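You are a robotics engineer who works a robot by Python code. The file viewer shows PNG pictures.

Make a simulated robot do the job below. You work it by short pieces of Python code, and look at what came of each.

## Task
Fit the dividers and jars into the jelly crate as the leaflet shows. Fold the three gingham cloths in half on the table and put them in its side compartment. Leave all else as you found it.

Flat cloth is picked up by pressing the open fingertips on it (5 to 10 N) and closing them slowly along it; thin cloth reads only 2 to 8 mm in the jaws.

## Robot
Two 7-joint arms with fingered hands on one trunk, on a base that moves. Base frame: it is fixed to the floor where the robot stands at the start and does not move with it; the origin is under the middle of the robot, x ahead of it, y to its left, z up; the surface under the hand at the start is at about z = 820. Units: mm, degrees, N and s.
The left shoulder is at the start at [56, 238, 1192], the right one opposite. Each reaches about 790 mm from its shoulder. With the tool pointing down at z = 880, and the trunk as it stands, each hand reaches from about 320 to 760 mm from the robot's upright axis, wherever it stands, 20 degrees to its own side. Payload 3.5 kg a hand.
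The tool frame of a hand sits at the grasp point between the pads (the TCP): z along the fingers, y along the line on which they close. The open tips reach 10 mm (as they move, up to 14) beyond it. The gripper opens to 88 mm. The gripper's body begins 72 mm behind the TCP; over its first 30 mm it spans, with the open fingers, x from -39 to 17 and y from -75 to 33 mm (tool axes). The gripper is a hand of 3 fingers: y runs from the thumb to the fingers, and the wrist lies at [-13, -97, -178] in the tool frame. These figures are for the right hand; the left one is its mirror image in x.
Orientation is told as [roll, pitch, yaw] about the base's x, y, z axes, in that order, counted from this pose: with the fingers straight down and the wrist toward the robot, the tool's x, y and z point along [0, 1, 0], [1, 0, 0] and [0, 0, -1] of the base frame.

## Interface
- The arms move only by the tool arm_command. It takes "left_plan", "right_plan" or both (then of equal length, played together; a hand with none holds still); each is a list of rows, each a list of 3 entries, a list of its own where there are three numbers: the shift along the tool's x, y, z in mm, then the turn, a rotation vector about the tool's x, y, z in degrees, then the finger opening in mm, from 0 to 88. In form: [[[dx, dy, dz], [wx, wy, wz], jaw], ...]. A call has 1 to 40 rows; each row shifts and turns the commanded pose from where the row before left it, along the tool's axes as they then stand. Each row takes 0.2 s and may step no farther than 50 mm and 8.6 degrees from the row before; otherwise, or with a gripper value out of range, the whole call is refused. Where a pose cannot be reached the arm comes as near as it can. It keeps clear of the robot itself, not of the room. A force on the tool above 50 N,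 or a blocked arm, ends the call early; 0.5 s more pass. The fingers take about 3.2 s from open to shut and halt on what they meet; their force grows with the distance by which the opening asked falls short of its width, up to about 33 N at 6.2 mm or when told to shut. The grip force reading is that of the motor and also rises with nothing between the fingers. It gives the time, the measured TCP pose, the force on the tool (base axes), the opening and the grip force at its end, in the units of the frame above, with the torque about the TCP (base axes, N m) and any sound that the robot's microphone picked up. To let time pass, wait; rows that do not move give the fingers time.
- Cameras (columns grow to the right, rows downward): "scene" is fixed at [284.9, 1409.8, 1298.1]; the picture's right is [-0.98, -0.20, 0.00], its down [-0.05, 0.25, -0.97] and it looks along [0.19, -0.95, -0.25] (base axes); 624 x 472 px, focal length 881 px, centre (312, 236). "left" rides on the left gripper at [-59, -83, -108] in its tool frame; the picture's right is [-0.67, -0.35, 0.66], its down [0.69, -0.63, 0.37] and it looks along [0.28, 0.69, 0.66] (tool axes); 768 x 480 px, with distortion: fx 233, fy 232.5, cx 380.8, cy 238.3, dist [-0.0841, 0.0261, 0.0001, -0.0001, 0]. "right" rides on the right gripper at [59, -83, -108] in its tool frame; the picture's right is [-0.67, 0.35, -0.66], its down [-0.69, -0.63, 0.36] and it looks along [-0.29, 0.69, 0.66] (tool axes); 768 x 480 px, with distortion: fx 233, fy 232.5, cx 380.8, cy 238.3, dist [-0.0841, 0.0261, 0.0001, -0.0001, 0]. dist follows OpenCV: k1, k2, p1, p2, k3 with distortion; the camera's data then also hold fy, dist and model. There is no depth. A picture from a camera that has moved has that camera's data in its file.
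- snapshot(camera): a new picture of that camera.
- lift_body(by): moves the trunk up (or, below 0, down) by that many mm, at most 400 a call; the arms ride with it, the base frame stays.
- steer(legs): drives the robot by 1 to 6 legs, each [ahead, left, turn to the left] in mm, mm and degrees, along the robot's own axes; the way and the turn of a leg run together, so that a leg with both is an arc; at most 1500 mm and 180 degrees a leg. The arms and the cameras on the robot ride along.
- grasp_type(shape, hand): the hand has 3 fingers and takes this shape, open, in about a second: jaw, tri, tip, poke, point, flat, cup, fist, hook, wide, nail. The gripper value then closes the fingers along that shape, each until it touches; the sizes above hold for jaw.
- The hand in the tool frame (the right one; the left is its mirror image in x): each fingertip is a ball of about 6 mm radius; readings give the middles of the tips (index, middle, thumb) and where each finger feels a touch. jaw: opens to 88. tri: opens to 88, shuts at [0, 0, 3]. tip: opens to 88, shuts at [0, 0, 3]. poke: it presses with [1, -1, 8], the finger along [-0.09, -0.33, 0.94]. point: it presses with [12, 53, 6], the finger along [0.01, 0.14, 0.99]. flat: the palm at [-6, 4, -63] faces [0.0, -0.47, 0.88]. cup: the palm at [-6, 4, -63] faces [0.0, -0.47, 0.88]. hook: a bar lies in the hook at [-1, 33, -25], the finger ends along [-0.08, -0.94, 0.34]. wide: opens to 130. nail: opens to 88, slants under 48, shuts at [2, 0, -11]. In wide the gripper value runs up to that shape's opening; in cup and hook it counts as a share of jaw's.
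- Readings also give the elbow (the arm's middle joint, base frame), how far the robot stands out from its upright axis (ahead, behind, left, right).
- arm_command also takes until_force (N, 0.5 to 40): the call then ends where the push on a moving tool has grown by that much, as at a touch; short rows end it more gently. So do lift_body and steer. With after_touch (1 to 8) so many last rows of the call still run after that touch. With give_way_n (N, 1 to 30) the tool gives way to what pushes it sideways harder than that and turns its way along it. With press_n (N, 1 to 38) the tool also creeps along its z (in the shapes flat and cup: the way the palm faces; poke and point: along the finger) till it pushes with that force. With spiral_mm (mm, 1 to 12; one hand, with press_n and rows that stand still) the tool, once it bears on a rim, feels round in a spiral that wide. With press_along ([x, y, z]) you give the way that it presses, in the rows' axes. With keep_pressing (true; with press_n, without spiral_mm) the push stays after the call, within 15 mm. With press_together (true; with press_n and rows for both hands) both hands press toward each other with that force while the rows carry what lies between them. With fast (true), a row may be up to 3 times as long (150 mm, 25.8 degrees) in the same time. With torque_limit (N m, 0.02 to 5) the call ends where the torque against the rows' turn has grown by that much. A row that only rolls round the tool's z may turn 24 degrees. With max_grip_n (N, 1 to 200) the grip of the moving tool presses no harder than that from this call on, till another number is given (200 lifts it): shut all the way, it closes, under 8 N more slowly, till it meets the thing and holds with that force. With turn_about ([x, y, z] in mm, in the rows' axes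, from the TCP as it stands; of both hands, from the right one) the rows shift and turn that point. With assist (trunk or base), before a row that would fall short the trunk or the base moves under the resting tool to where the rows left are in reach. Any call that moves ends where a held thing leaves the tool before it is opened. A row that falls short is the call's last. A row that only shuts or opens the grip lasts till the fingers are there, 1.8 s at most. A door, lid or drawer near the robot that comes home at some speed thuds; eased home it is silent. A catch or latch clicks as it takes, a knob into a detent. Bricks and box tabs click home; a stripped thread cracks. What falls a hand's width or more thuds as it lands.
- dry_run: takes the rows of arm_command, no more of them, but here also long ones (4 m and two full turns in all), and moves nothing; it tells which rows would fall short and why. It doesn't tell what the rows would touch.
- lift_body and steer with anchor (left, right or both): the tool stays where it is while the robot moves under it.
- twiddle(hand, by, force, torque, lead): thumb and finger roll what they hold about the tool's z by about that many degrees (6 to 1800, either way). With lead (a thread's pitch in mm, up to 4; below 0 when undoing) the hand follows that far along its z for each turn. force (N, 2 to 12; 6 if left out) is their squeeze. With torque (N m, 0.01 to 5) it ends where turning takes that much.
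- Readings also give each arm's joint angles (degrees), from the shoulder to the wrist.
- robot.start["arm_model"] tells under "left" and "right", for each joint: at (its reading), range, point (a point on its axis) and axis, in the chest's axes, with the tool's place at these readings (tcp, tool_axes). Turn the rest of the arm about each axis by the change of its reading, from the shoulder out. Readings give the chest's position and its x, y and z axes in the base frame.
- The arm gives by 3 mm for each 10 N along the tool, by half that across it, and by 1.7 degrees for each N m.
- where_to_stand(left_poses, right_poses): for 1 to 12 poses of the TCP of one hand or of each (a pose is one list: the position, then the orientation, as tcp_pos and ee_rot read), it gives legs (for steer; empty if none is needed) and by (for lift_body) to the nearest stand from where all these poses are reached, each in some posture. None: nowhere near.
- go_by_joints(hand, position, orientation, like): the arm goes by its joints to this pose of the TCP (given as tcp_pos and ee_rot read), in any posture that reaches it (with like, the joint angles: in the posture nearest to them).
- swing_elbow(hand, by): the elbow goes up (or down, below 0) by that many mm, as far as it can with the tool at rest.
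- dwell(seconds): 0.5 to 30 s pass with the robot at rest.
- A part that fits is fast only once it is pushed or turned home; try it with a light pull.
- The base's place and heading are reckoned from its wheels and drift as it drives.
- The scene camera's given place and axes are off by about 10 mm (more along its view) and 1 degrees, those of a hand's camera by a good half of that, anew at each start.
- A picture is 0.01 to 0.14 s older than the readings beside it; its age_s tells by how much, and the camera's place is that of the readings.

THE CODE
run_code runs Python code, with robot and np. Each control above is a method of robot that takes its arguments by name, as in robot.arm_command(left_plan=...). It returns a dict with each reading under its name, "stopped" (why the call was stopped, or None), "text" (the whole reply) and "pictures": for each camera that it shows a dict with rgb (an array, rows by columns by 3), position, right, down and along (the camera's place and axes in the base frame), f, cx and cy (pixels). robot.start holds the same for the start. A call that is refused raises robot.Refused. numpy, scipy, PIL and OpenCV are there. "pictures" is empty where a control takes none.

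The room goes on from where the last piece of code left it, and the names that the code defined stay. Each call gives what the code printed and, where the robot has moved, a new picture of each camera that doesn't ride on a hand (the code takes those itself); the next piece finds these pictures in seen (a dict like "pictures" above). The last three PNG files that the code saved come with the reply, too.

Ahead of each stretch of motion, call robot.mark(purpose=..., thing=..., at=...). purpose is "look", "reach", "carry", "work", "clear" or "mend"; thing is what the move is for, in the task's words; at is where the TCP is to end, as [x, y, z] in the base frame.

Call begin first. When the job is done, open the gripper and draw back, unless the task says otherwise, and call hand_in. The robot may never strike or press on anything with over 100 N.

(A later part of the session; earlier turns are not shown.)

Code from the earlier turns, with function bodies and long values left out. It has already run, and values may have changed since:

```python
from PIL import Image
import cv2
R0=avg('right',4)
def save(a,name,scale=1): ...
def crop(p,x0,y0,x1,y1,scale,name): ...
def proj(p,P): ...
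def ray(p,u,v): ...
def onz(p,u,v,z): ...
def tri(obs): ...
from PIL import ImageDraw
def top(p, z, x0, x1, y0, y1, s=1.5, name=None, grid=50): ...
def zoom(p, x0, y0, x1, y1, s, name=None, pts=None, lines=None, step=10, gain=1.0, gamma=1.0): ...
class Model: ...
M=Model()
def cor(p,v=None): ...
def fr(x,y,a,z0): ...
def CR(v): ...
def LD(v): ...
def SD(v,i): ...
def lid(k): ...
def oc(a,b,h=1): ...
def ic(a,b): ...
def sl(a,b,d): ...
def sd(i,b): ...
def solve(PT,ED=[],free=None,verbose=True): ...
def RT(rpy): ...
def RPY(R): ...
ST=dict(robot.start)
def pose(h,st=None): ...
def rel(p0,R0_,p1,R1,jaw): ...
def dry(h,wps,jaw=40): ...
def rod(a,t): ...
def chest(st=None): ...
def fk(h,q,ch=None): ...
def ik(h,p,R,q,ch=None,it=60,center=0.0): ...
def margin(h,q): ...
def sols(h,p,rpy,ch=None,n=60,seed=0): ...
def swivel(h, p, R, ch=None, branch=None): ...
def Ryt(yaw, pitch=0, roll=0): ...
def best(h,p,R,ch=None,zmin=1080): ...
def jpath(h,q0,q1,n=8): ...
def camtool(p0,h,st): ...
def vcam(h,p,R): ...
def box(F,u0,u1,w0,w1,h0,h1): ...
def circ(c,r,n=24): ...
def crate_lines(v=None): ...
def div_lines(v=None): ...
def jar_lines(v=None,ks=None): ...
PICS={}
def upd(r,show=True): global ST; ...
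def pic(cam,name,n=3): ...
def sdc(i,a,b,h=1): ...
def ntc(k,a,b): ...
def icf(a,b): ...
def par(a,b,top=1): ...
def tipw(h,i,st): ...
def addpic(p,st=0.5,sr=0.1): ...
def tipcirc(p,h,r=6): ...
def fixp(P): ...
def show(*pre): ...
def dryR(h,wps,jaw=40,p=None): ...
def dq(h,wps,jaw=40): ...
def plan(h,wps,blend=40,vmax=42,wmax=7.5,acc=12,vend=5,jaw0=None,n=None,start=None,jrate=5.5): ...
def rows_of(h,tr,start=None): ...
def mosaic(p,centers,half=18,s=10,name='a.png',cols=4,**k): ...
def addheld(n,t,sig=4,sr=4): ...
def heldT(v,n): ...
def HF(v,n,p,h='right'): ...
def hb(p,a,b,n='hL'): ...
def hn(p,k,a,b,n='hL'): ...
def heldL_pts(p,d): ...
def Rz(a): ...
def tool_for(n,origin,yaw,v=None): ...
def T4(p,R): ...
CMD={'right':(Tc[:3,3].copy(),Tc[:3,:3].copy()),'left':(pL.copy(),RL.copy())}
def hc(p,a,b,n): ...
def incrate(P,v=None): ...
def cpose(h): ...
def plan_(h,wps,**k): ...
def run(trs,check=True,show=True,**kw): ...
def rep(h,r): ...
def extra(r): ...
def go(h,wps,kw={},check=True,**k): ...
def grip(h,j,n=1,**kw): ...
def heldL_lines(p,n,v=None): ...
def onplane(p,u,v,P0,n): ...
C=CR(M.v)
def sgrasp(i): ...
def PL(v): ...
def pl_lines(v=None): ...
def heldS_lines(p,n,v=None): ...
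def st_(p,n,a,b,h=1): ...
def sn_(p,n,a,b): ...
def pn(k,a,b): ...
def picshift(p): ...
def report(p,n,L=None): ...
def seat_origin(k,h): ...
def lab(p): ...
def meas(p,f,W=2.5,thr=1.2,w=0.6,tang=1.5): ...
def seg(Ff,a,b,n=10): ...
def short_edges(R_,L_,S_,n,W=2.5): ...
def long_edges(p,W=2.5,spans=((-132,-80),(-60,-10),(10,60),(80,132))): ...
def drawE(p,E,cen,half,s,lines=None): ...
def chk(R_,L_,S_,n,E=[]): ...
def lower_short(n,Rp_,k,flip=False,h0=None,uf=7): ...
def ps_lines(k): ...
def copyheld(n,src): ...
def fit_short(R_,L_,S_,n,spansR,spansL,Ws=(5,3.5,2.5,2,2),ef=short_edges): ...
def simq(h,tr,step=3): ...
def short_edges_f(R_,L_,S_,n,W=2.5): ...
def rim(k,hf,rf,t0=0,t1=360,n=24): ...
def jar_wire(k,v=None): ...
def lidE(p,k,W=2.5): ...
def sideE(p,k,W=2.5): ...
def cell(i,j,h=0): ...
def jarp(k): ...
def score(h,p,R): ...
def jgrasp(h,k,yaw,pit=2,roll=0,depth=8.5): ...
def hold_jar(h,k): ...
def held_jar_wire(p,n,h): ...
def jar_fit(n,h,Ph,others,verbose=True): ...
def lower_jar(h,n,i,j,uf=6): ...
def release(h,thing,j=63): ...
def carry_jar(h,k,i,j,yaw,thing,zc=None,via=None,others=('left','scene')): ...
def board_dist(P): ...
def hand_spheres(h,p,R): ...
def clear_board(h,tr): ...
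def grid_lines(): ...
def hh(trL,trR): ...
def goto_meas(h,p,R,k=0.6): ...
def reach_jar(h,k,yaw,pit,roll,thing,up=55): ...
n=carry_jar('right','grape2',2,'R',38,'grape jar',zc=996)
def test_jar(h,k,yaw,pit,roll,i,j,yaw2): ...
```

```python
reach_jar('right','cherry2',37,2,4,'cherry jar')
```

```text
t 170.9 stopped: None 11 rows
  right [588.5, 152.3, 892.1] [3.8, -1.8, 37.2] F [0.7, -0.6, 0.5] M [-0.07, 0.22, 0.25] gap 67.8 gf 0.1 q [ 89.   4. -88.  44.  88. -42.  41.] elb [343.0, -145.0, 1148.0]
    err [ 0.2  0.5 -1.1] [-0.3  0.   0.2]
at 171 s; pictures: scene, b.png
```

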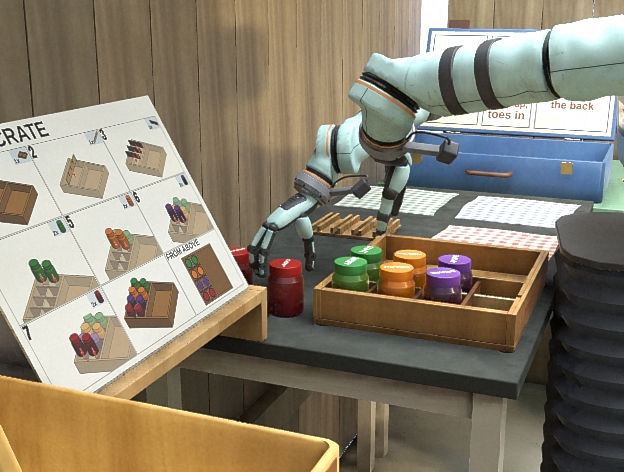

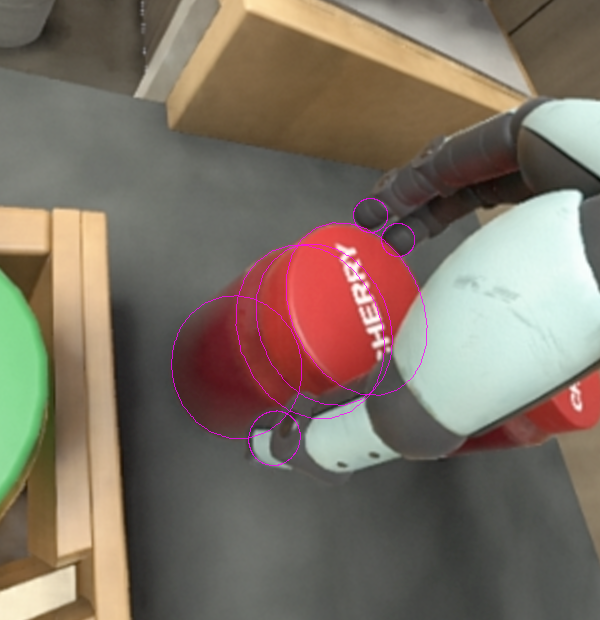

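```python
r=grip('right',0,2,max_grip_n=16)
n=carry_jar('right','cherry2',3,'R',45,'cherry jar',zc=998)
```

```text
t 173.2 None
  right [587.7, 152.3, 892.2] [3.8, -1.8, 37.1] F [1.5, 0.4, -1.0] M [-0.09, 0.21, 0.23] gap 40.9 gf 15.5 q [ 90.   5. -88.  44.  88. -42.  42.] elb [344.0, -146.0, 1148.0]
  > right_touch: [[4.5, 22.0, 2.9], [-8.8, 23.3, 2.9], [-0.8, -26.1, 2.7]]
t 177.2 stopped: None 15 rows
  right [263.8, 128.9, 954.8] [3.9, -1.7, 45.0] F [1.0, -1.0, -0.1] M [-0.06, 0.29, 0.27] gap 40.1 gf 16.2 q [106.  16. -95. 126.  63. -78. 128.] elb [355.0, -178.0, 1250.0]
    err [-0.4  0.2 -0.4] [-0.   0.1  0. ]
  > right_touch: [[4.8, 22.1, 3.2], [-7.3, 21.4, 4.1], [-0.8, -25.5, 2.6]]
[[6.1, 24.8, 3.9], [-9.4, 26.2, 2.9], [-1.0, -29.5, 3.5]]
hcherry2 bottom [-105.9   52.5   63.1] top [-105.6   51.5  141.1] t [-6.6 -3.1 70.2] [-3.3, 1.2]
cell [-104.5   53.3    0. ]
at 177 s; pictures: scene, a.png
```

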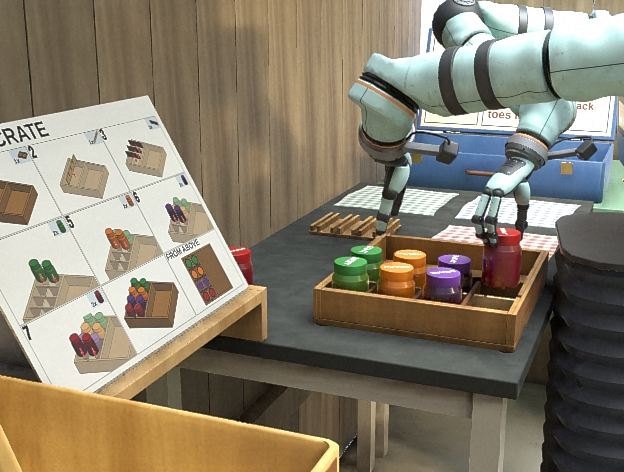

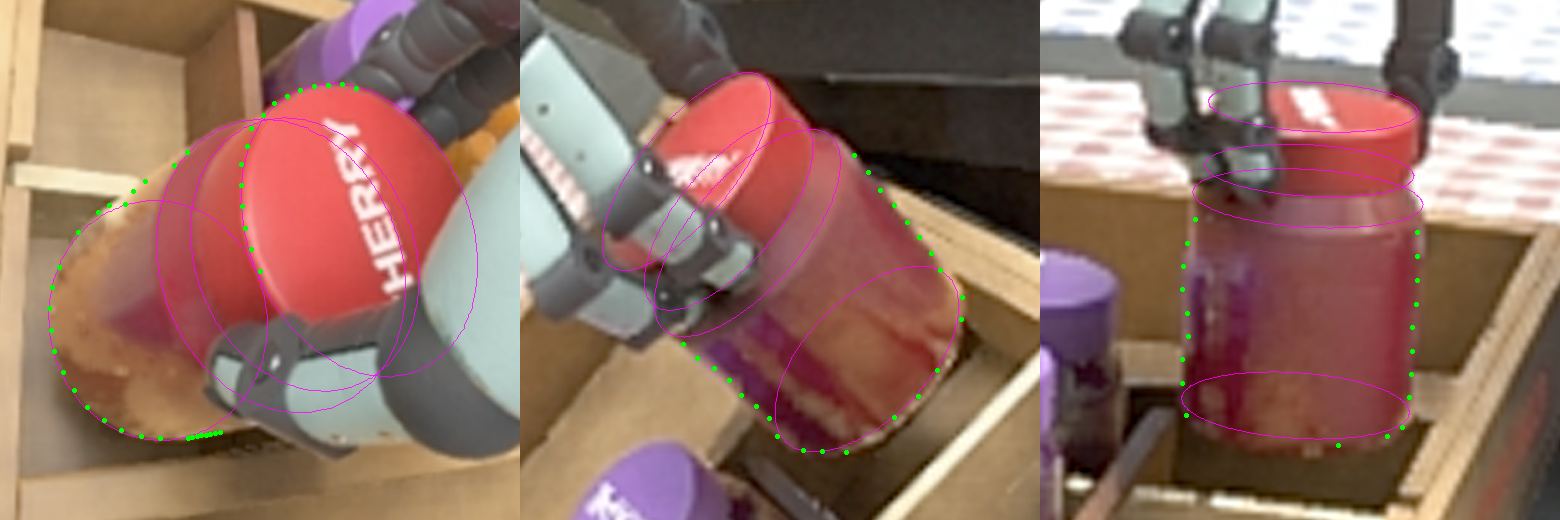

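```python
r=lower_jar('right',n,3,'R')
r=release('right','cherry jar',61)
def ctop(p,h,u0,u1,v0,v1,s=1.5,name=None,grid=50,lines=None,gamma=1.0):
    c=cor(p); us=u1-(np.arange(int((u1-u0)*s))+.5)/s; vs=v1-(np.arange(int((v1-v0)*s))+.5)/s
    U,V=np.meshgrid(us,vs,indexing='ij'); P=np.stack([U,V,np.full_like(U,h)],-1)@Rz(M.v['ca']).T+[M.v['cx'],M.v['cy'],M.v['zt']]
    uv=np.nan_to_num(proj(c,P),nan=-100).clip(-1000,3000).astype(np.float32)
    a=cv2.remap(p['rgb'],uv[...,0],uv[...,1],cv2.INTER_CUBIC)
    if gamma!=1: a=(255*(a/255.)**gamma).astype(np.uint8)
    im=Image.fromarray(a); d=ImageDraw.Draw(im,'RGBA')
    if grid:
        for x in range(int(np.ceil(u0/grid)*grid),int(u1)+1,grid):
            d.line([(0,(u1-x)*s),(im.width,(u1-x)*s)],fill=(0,255,255,80)); d.text((2,(u1-x)*s),str(x),fill=(255,255,0,255))
        for y in range(int(np.ceil(v0/grid)*grid),int(v1)+1,grid):
            d.line([((v1-y)*s,0),((v1-y)*s,im.height)],fill=(0,255,255,80)); d.text(((v1-y)*s+2,2),str(y),fill=(255,255,0,255))
    for ln in lines or []: d.line([((v1-q[1])*s,(u1-q[0])*s) for q in ln],fill=(255,0,255,255))
    if name: im.save(name)
    return im
ctop(R0,1,-250,450,-1050,-100,1.5,'a.png'); ctop(PICS['L11'],1,-250,450,-1050,-100,1.5,'b.png')
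Sx=PICS['Pj'] and pic('scene','Sx'); zoom(PICS['S9'],330,0,624,300,4.5,'c.png',step=20)
print(incrate([0,0,821]))
```

```text
t 180.8 stopped: stopped in row 14 (right hand): the force on the tool changed by as much as was asked; the commanded pose now lies on the row's line, as far along as the tool got 14 rows
  right [265.6, 129.9, 904.3] [3.1, -1.0, 45.1] F [1.9, 0.4, 1.5] M [0.07, 0.37, 0.3] gap 39.9 gf 16.6 q [ 100.   12. -101.  122.   56.  -77.  128.] elb [356.0, -168.0, 1211.0]
    err [ 0.2 -0.4  2.9] [-0.3  0.1  0.1]
  > right_touch: [[4.1, 22.1, 2.8], [-9.6, 22.4, 3.2], [1.6, -26.5, 4.1]]
  > stopped in row 14 (right hand): the force on the tool changed by as much as was asked; the commanded pose now lies on the row's line, as far along as the tool got
bottom [-104.    52.6   12.6]
t 181.9 None
  right [265.6, 129.8, 904.2] [3.1, -0.9, 45.0] F [1.7, 0.0, 1.2] M [0.08, 0.38, 0.26] gap 61.9 gf 0.1 q [ 100.   12. -101.  122.   56.  -77.  128.] elb [356.0, -168.0, 1211.0]
[-343.5 -119.3   -0.1]
at 182 s; pictures: scene, a.png, b.png, c.png
```

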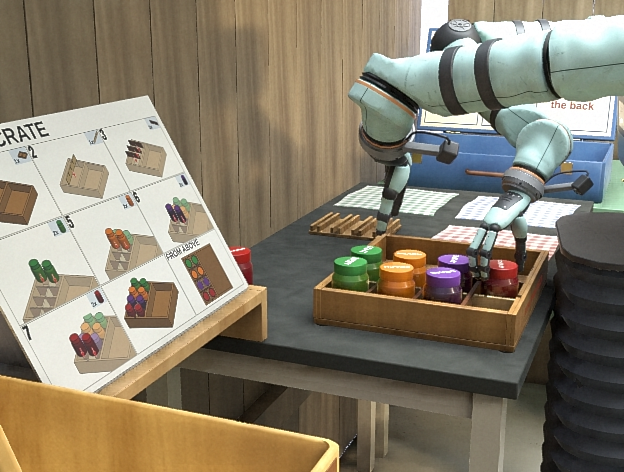

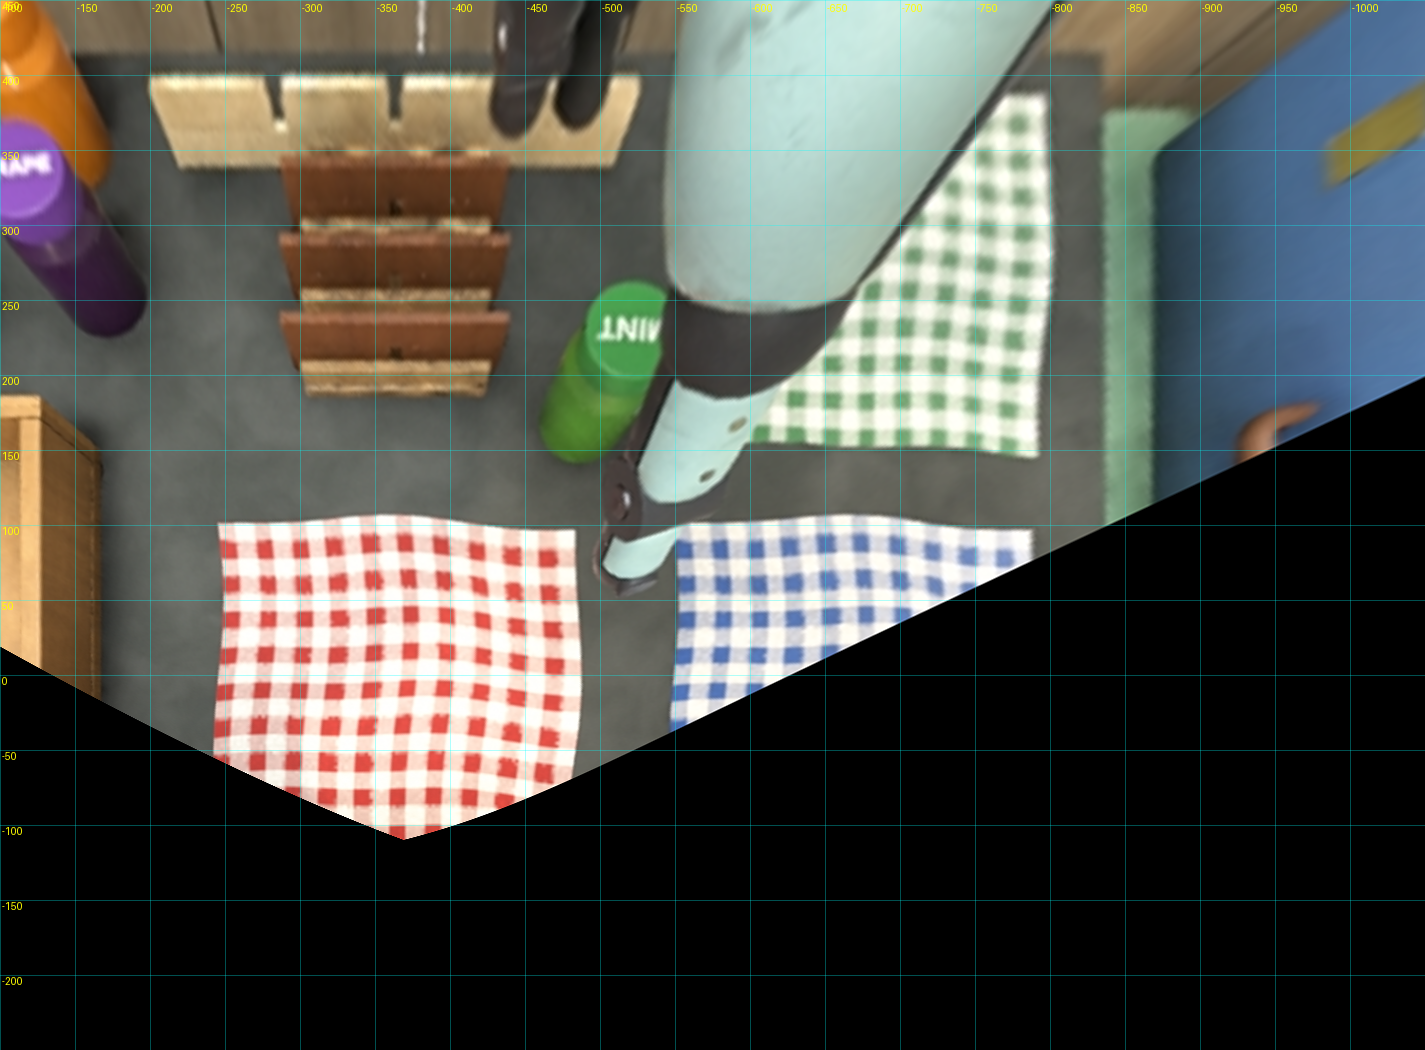

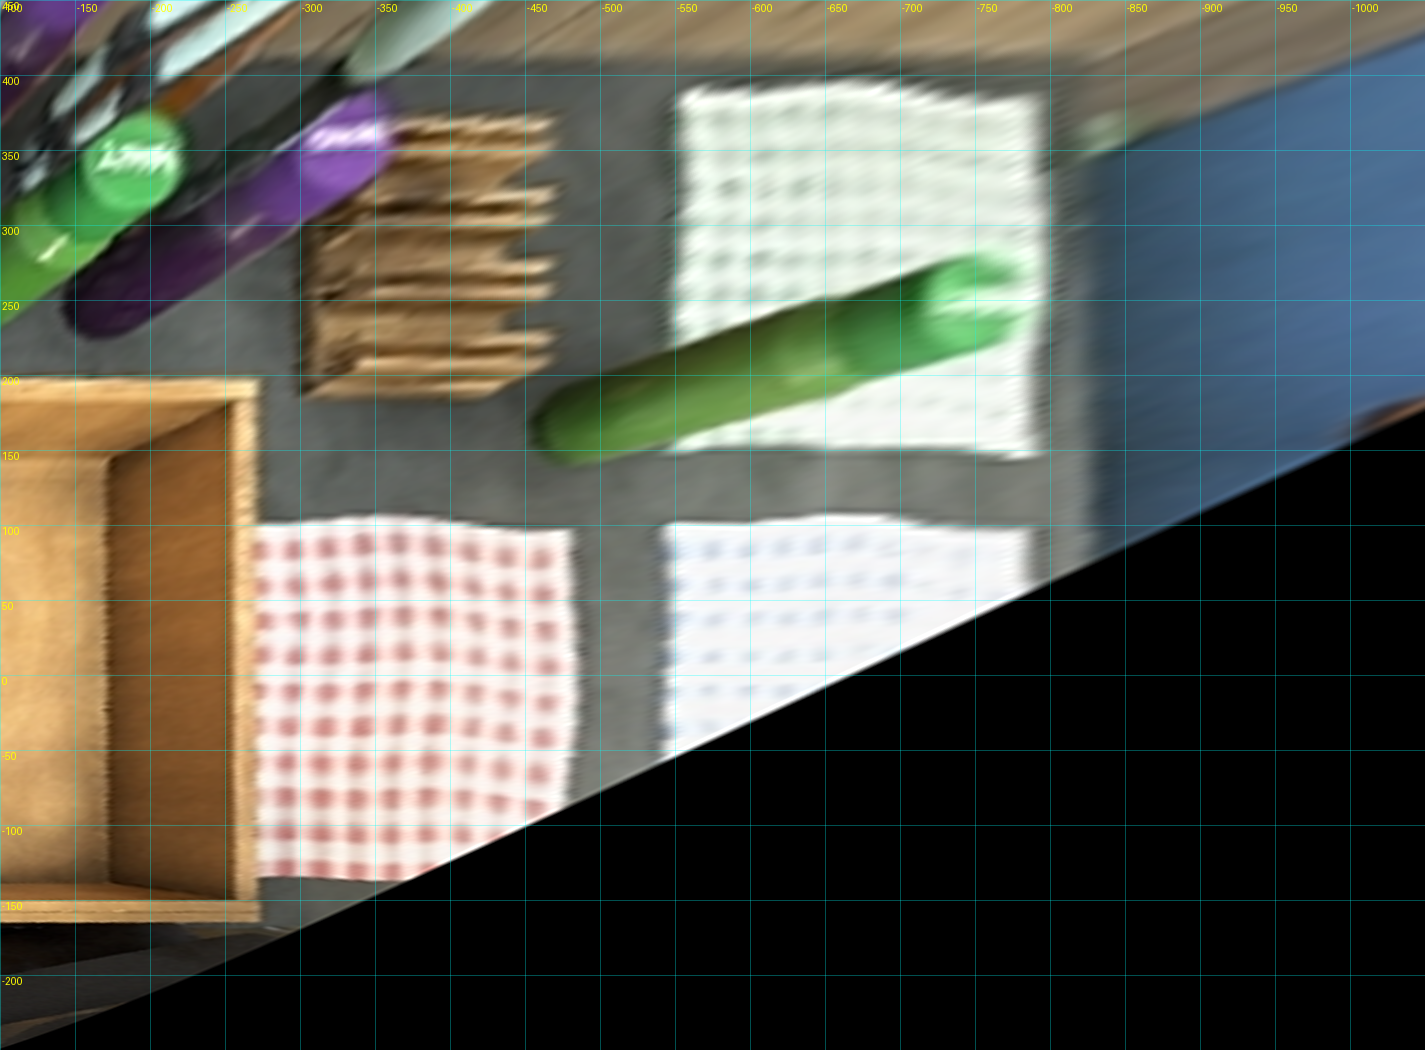

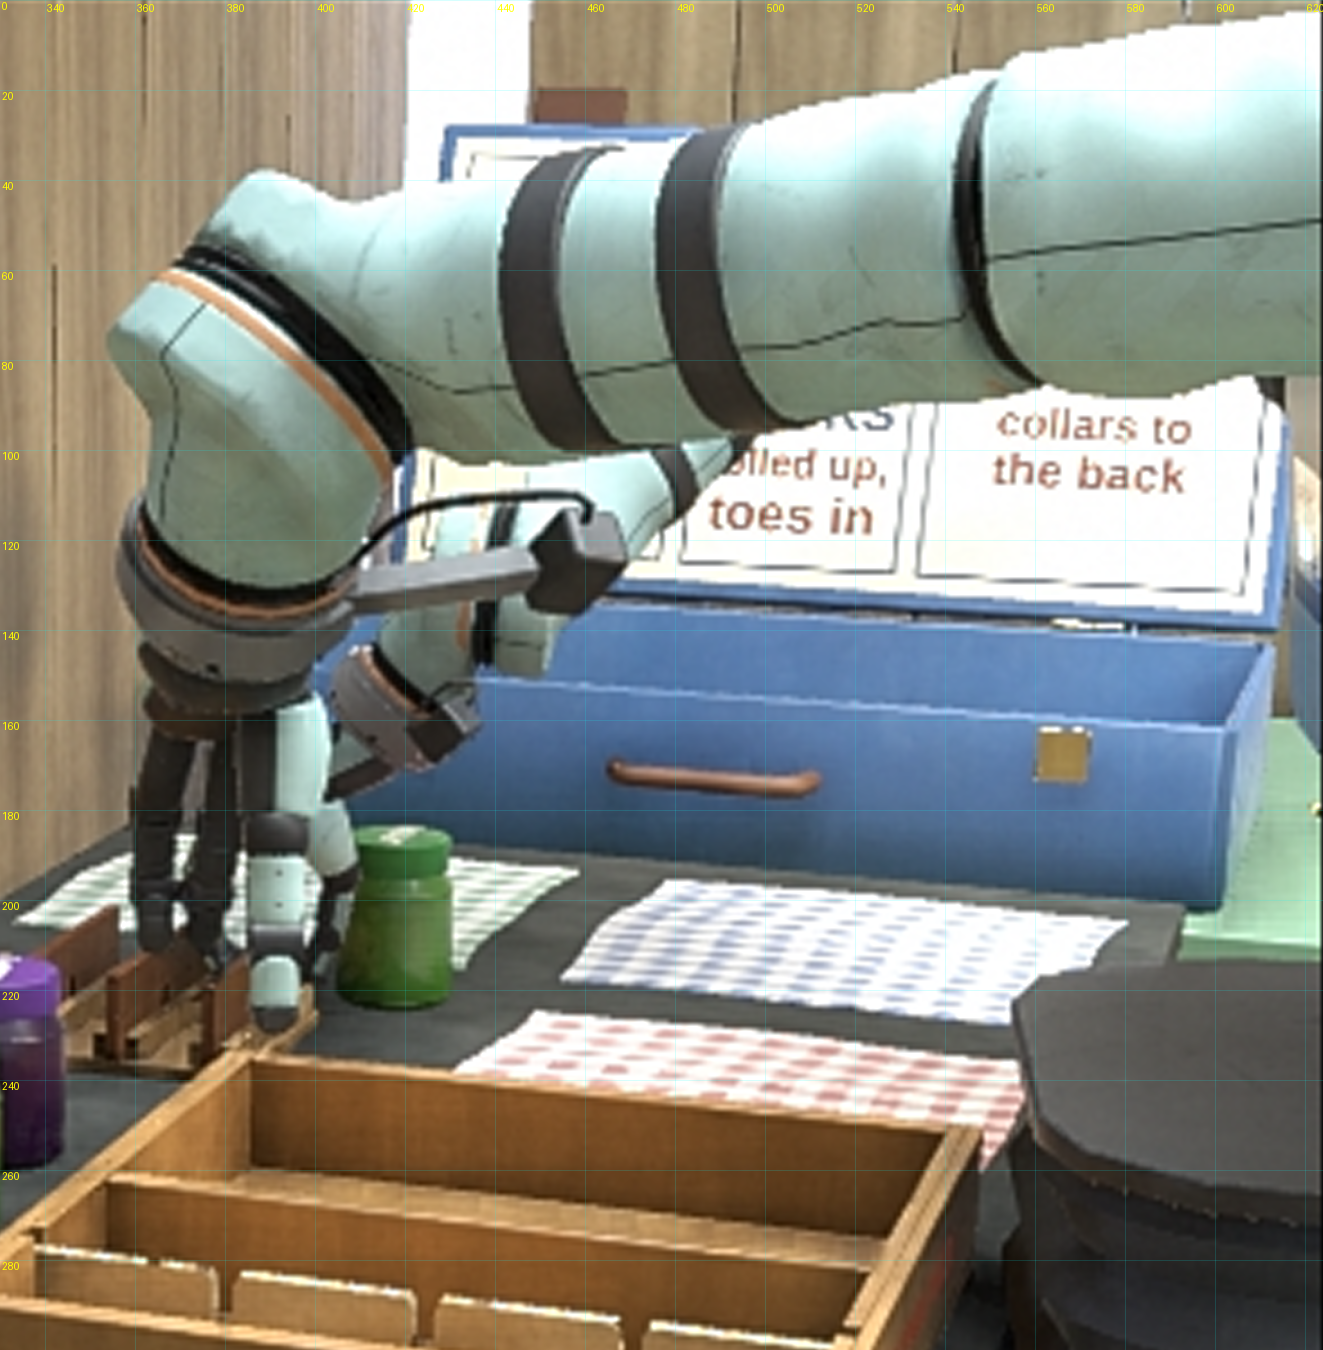

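```python
pgL,RgL=jgrasp('left','cherry1',-20,2,0); pc,Rc=CMD['right']
trR=plan_('right',[(pc+[0,0,22],Rc,61),(pc+[8,-8,60],Rc,61),([490,-170,1000],Ryt(5),40)],blend=[0,30])
trL=plan_('left',[(C(120,160,175),None,None),(pgL+[-12,4,62],RgL,68),(pgL,RgL,68)],blend=[70,35],vmax=36)
trL=[(*CMD['left'],63)]*3+trL
N=max(len(trL),len(trR)); trR+= [trR[-1]]*(N-len(trR))
print(len(trL),hh(trL,trR),min(clear_board('left',trL)))
robot.mark(purpose='reach',thing='cherry jar',at=pgL.tolist())
r=run({'left':trL,'right':trR})
P=pic('left','Pa'); zoom(cor(P),260,130,560,440,2,'b.png',lines=jar_wire('cherry1')+tipcirc(P,'left'),step=0,gamma=0.8)
R20=pic('right','R20'); zoom(R20,0,0,768,480,2,'a.png',step=0)
```

```text
17 143.72296906335254 92
t 186.4 stopped: None 17 rows
  left [682.7, 100.6, 893.0] [0.2, -2.0, -19.9] F [-1.7, -0.3, 2.4] M [-0.08, -0.2, 0.19] gap 68.5 gf 0.1 q [ 81.  32. -82.  54.  83. -44.  41.] elb [352.0, 295.0, 1148.0]
    err [-0.5  0.4 -0.1] [ 0.2 -0.1  0.1]
  right [489.2, -170.1, 998.7] [0.2, 0.0, 4.8] F [2.3, -1.0, -1.0] M [0.14, 0.3, 0.24] gap 40.3 gf 0.2 q [ 104.   68. -104.  122.   73.  -65.  105.] elb [275.0, -427.0, 1297.0]
    err [-0.8 -0.1 -1.3] [ 0.2  0.  -0.2]
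at 186 s; pictures: scene, b.png, a.png
```

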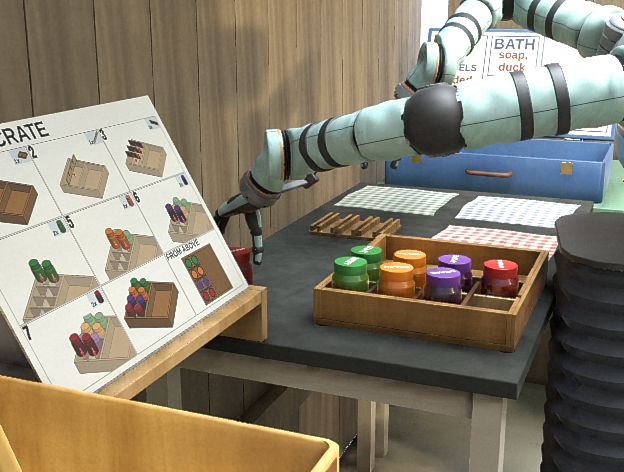

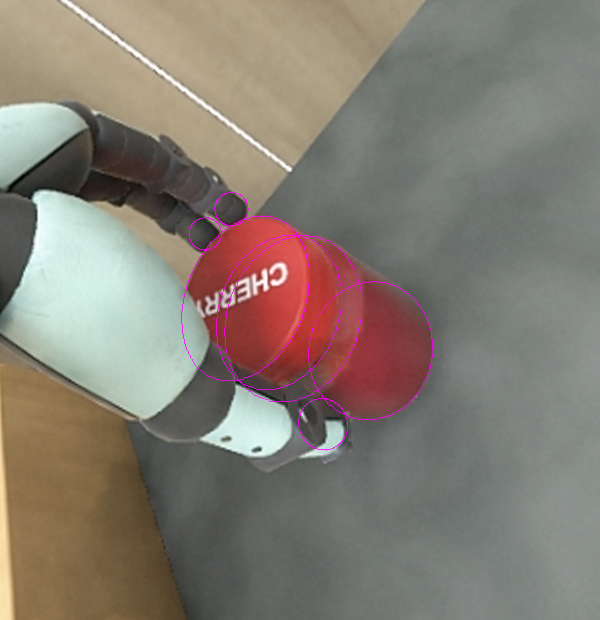

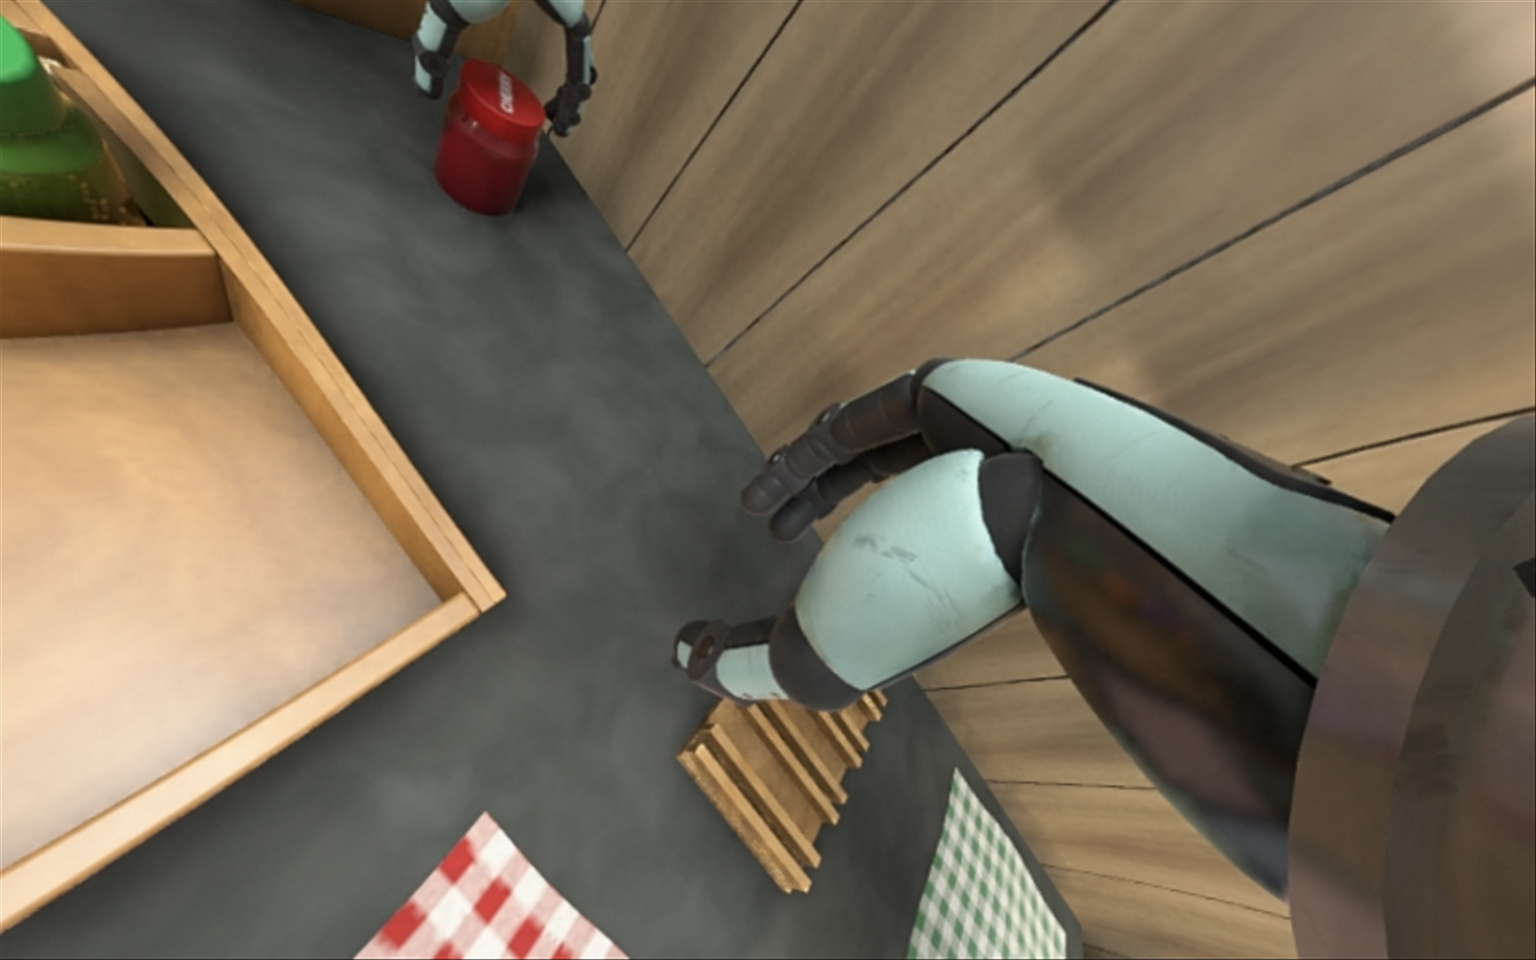

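```python
r=grip('left',0,2,max_grip_n=16)
pc,Rc=CMD['left']; c=cell(3,'L',83)
for y in (-55,-65,-130,-140):
    R2=Rz(y+20)@Rc; print(y,dq('left',[(pc+[0,0,105],Rc),(c+[0,0,93],R2),(c-[0,0,3],R2),(c+[0,0,90],R2)]))
```

```text
t 188.4 None
  left [682.6, 101.0, 892.8] [0.2, -2.0, -19.9] F [-0.3, -0.9, 3.9] M [-0.1, -0.19, 0.09] gap 40.5 gf 16.1 q [ 81.  32. -82.  54.  83. -44.  41.] elb [351.0, 295.0, 1148.0]
  > left_touch: [[-5.2, 23.5, 2.3], [7.9, 24.3, 2.8], [-0.3, -24.1, 3.5]]
-55 left hand would fall short: row 2, 3, 4 (row 2: joint 4 at its end (1 is at the shoulder); short by 60.0 mm and 5.0 degrees; the last pose is in reach
-65 left hand would fall short: row 2, 3, 4 (row 2: joint 4 at its end (1 is at the shoulder); short by 57.0 mm and 6.0 degrees; the last pose is in reach
-130 every row is in reach
-140 every row is in reach
at 188 s; pictures: scene
```

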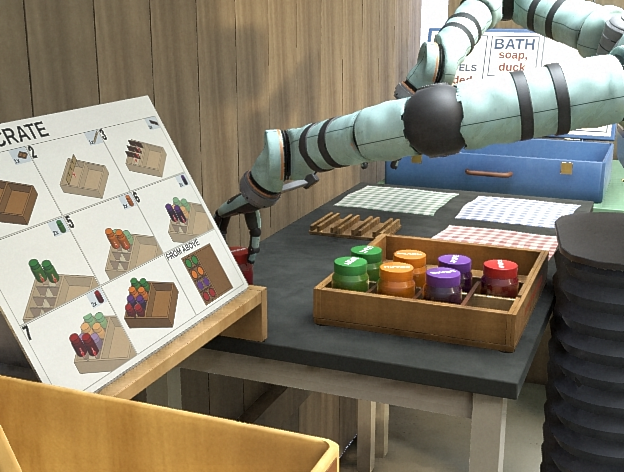

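```python
n=carry_jar('left','cherry1',3,'L',-133,'cherry jar',zc=998,others=('scene',))
```

```text
t 193.9 stopped: None 22 rows
  left [278.2, 198.4, 955.4] [0.2, -2.0, -132.7] F [-0.4, -1.6, -1.0] M [0.13, -0.12, 0.08] gap 40.5 gf 15.8 q [ 59.  80. -63. 129. 144. -82. -57.] elb [201.0, 503.0, 1187.0]
    err [-0.1  0.1 -0.4] [-0.   0.   0.3]
  > left_touch: [[-4.8, 24.7, 2.5], [7.1, 24.2, 2.6], [0.1, -24.2, 2.9]]
[[-4.9, 27.1, 3.4], [8.8, 27.3, 4.0], [-0.9, -27.4, 2.7]]
hcherry1 bottom [-105.6  124.9   61.1] top [-104.1  124.2  139.1] t [-0.6 -1.9 73.2] [-1.4, 1.9]
cell [-104.5  123.9    0. ]
at 194 s; pictures: scene, a.png
```

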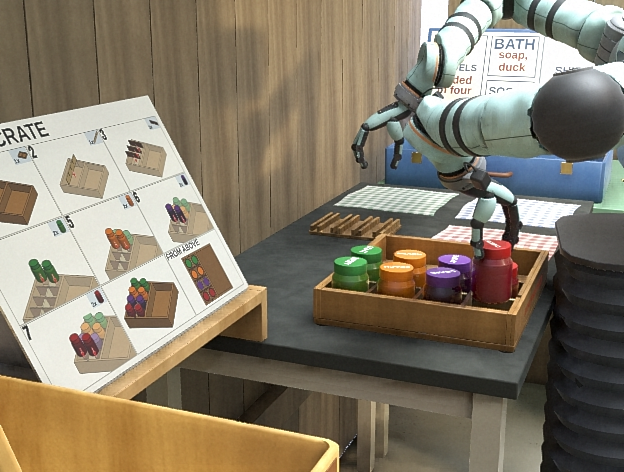

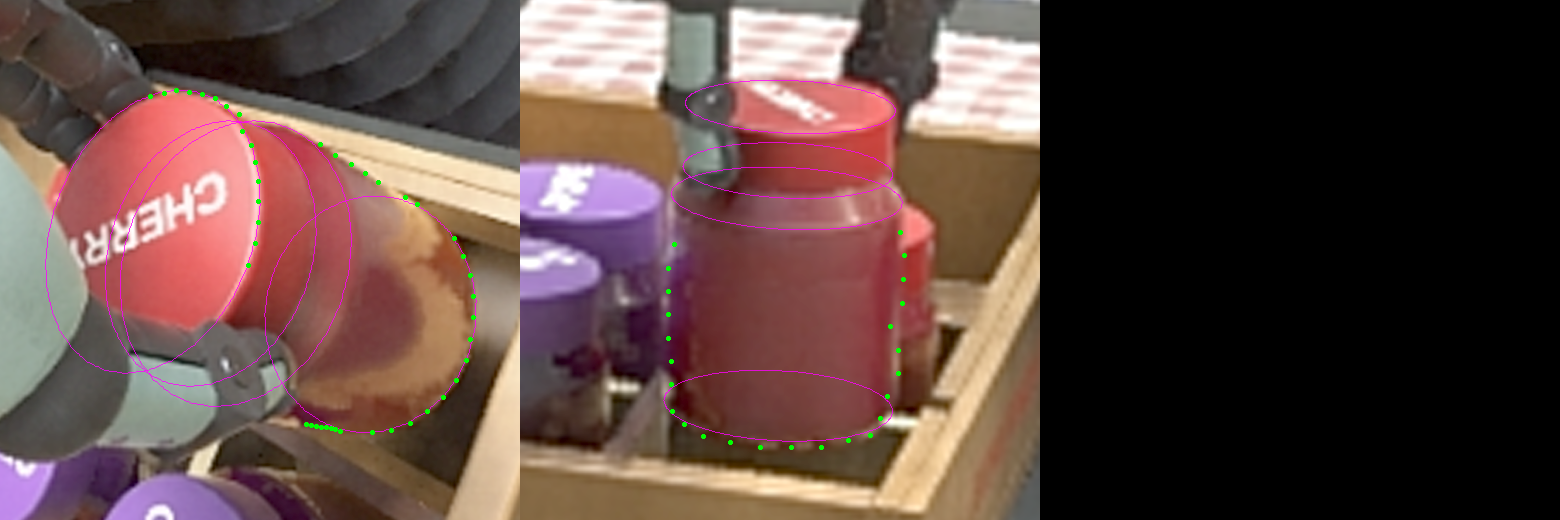

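```python
r=lower_jar('left',n,3,'L')
r=release('left','cherry jar',60)
print(ST['trunk travel left (down, up)'],ST['chest position'],ST['stands out'])
for X in (700,740,780,820):
    w=robot.where_to_stand(right_poses=[[X,0,829,0,0,0]]); print(X,w['text'])
for X in (300,330,360):
    print('left',X,[[int(best('left',np.array([X,Y,829.]),Ryt(y),zmin=1030)[0]) for Y in (150,50,-50,-150)] for y in (0,-25,-45)])
for X in (520,560,600,640):
    print('right',X,[[int(best('right',np.array([X,Y,829.]),Ryt(y),zmin=1030)[0]) for Y in (150,50,-50,-150)] for y in (0,20)])
```

```text
t 197.1 stopped: None 14 rows
  left [277.7, 198.2, 905.0] [1.4, -1.8, -132.8] F [-0.4, -1.3, 1.5] M [0.0, -0.08, 0.1] gap 40.3 gf 15.9 q [ 52.  76. -65. 126. 135. -78. -62.] elb [200.0, 501.0, 1156.0]
    err [-0.2  0.1  0.9] [ 0.1 -0.1  0.2]
  > left_touch: [[-5.0, 23.7, 3.5], [7.4, 24.1, 2.6], [1.3, -23.6, 3.5]]
bottom [-104.6  124.1   10.7]
t 198.3 None
  left [277.7, 198.4, 903.6] [1.4, -1.9, -132.8] F [0.1, -1.7, 0.8] M [0.15, -0.11, 0.1] gap 58.8 gf 0.0 q [ 52.  76. -65. 126. 135. -78. -62.] elb [200.0, 501.0, 1155.0]
[-266.0, 189.0] [2.2, 0.3, 1188.8] [550.0, 230.0, 570.0, 500.0]
700 legs: [[0.0, 75.0, 0.0]]
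by: -200.0
740 legs: [[0.0, 0.0, 30.0]]
by: -100.0
780 legs: [[0.0, 0.0, 60.0]]
by: -100.0
820 legs: [[0.0, 0.0, 60.0]]
by: -100.0
left 300 [[3, 12, 8, 15], [3, 10, 23, 26], [6, 11, 23, 31]]
left 330 [[7, 16, 19, 19], [8, 14, 27, 27], [11, 15, 26, 33]]
left 360 [[11, 20, 24, 21], [12, 19, 31, 29], [16, 20, 31, 34]]
right 520 [[18, 39, 51, 43], [25, 45, 50, 44]]
right 560 [[11, 36, 54, 53], [20, 41, 58, 54]]
right 600 [[-1, 31, 50, 64], [-1, 37, 54, 64]]
right 640 [[-1, 20, 44, 59], [-1, 27, 48, 59]]
at 198 s; pictures: scene
```

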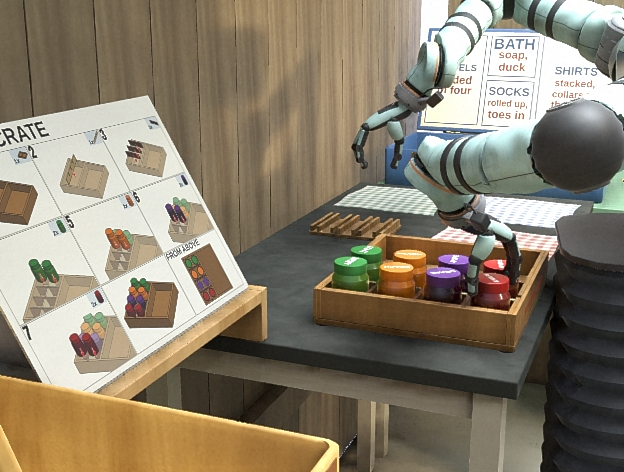

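```python
def dq2(wl,wr,jl=36,jr=36):
    pl={}
    for h,w,j in (('left',wl,jl),('right',wr,jr)):
        p,R=CMD[h]; rows=[]
        for q,R1 in w:
            q=np.array(q,float); rows.append(rel(p,R,q,R1,j)); p,R=q,R1
        pl[h+'_plan']=rows
    t=robot.dry_run(**pl)['text']; return ' | '.join(l[:170] for l in t.split('\n') if 'fingertips' not in l)
for U0,V0,yl,yr in [(-430,-200,-70,70),(-445,-210,-70,70),(-430,-200,-80,60),(-415,-200,-70,70)]:
    seq=[(-270,920),(-270,829),(-360,930),(-450,835),(-420,890),(-375,829),(-375,1030),(-120,1030),(-35,845),(-35,950)]
    wl=[(CMD['left'][0]+[0,0,80],CMD['left'][1])]+[((-122-U0,v-V0,z),Ryt(yl)) for v,z in seq]
    wr=[CMD['right']]+[((88-U0,v-V0,z),Ryt(yr)) for v,z in seq]
    print(U0,V0,dq2(wl,wr))
    print([int(best('left',np.array(p,float),R,zmin=1030)[0]) for p,R in wl[1:]],[int(best('right',np.array(p,float),R,zmin=1030)[0]) for p,R in wr[1:]])
```

```text
-430 -200 every row is in reach
[20, 29, 35, 18, 27, 32, 35, 0, 12, 0] [54, 62, 52, 54, 57, 61, 49, 53, 27, 35]
-445 -210 every row is in reach
[21, 30, 35, 21, 29, 34, 35, 3, 15, 5] [58, 60, 56, 55, 58, 61, 51, 50, 21, 31]
-430 -200 every row is in reach
[23, 31, 37, 19, 28, 33, 37, 4, 15, 5] [49, 58, 47, 59, 52, 57, 45, 56, 28, 36]
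-415 -200 left hand would fall short: row 9, 10 (row 9: joint 4 at its end (1 is at the shoulder); short by 29.0 mm and 0.0 degrees; another posture of the arm reaches the last pos
[18, 27, 33, 18, 26, 32, 33, -1, 9, -1] [49, 58, 48, 54, 53, 57, 45, 55, 29, 37]
at 198 s; pictures: scene
```

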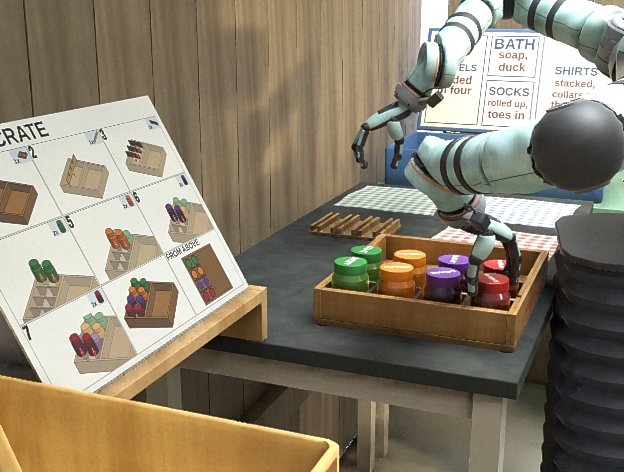

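```python
YL,YR=-75,65
pc,Rc=CMD['left']; pcr,Rcr=CMD['right']
trL=plan_('left',[(pc+[0,0,22],Rc,60),(pc+[3,-6,62],Rc,60),([322,-70,965],Ryt(YL),36)],blend=[0,25])
trR=plan_('right',[([530,-70,965],Ryt(YR),36)],n=len(trL))
print(len(trL),hh(trL,trR))
robot.mark(purpose='reach',thing='red gingham cloth',at=C(-122,-270,8).tolist())
r=run({'left':trL,'right':trR})
La=pic('left','La'); Ra=pic('right','Ra')
zoom(La,0,0,768,480,2,'a.png',step=0); zoom(Ra,0,0,768,480,2,'b.png',step=0)
```

```text
12 68.03650175523597
t 201.9 stopped: None 12 rows
  left [322.3, -69.2, 963.6] [0.0, -0.1, -75.1] F [-0.8, 0.7, 1.9] M [-0.03, -0.21, 0.23] gap 35.7 gf 0.0 q [ 79.  35. -75. 124.  77. -68.  53.] elb [347.0, 313.0, 1148.0]
    err [ 0.3  0.8 -1.4] [-0.1 -0.  -0.1]
  right [529.6, -69.5, 964.6] [0.3, -0.3, 64.9] F [-0.3, -0.1, 1.8] M [-0.26, -0.06, -0.01] gap 35.9 gf 0.1 q [ 94.  53. -94.  93. 116. -38.  -4.] elb [326.0, -375.0, 1239.0]
    err [-0.4  0.5 -0.4] [ 0.4  0.1 -0.1]
at 202 s; pictures: scene, a.png, b.png
```

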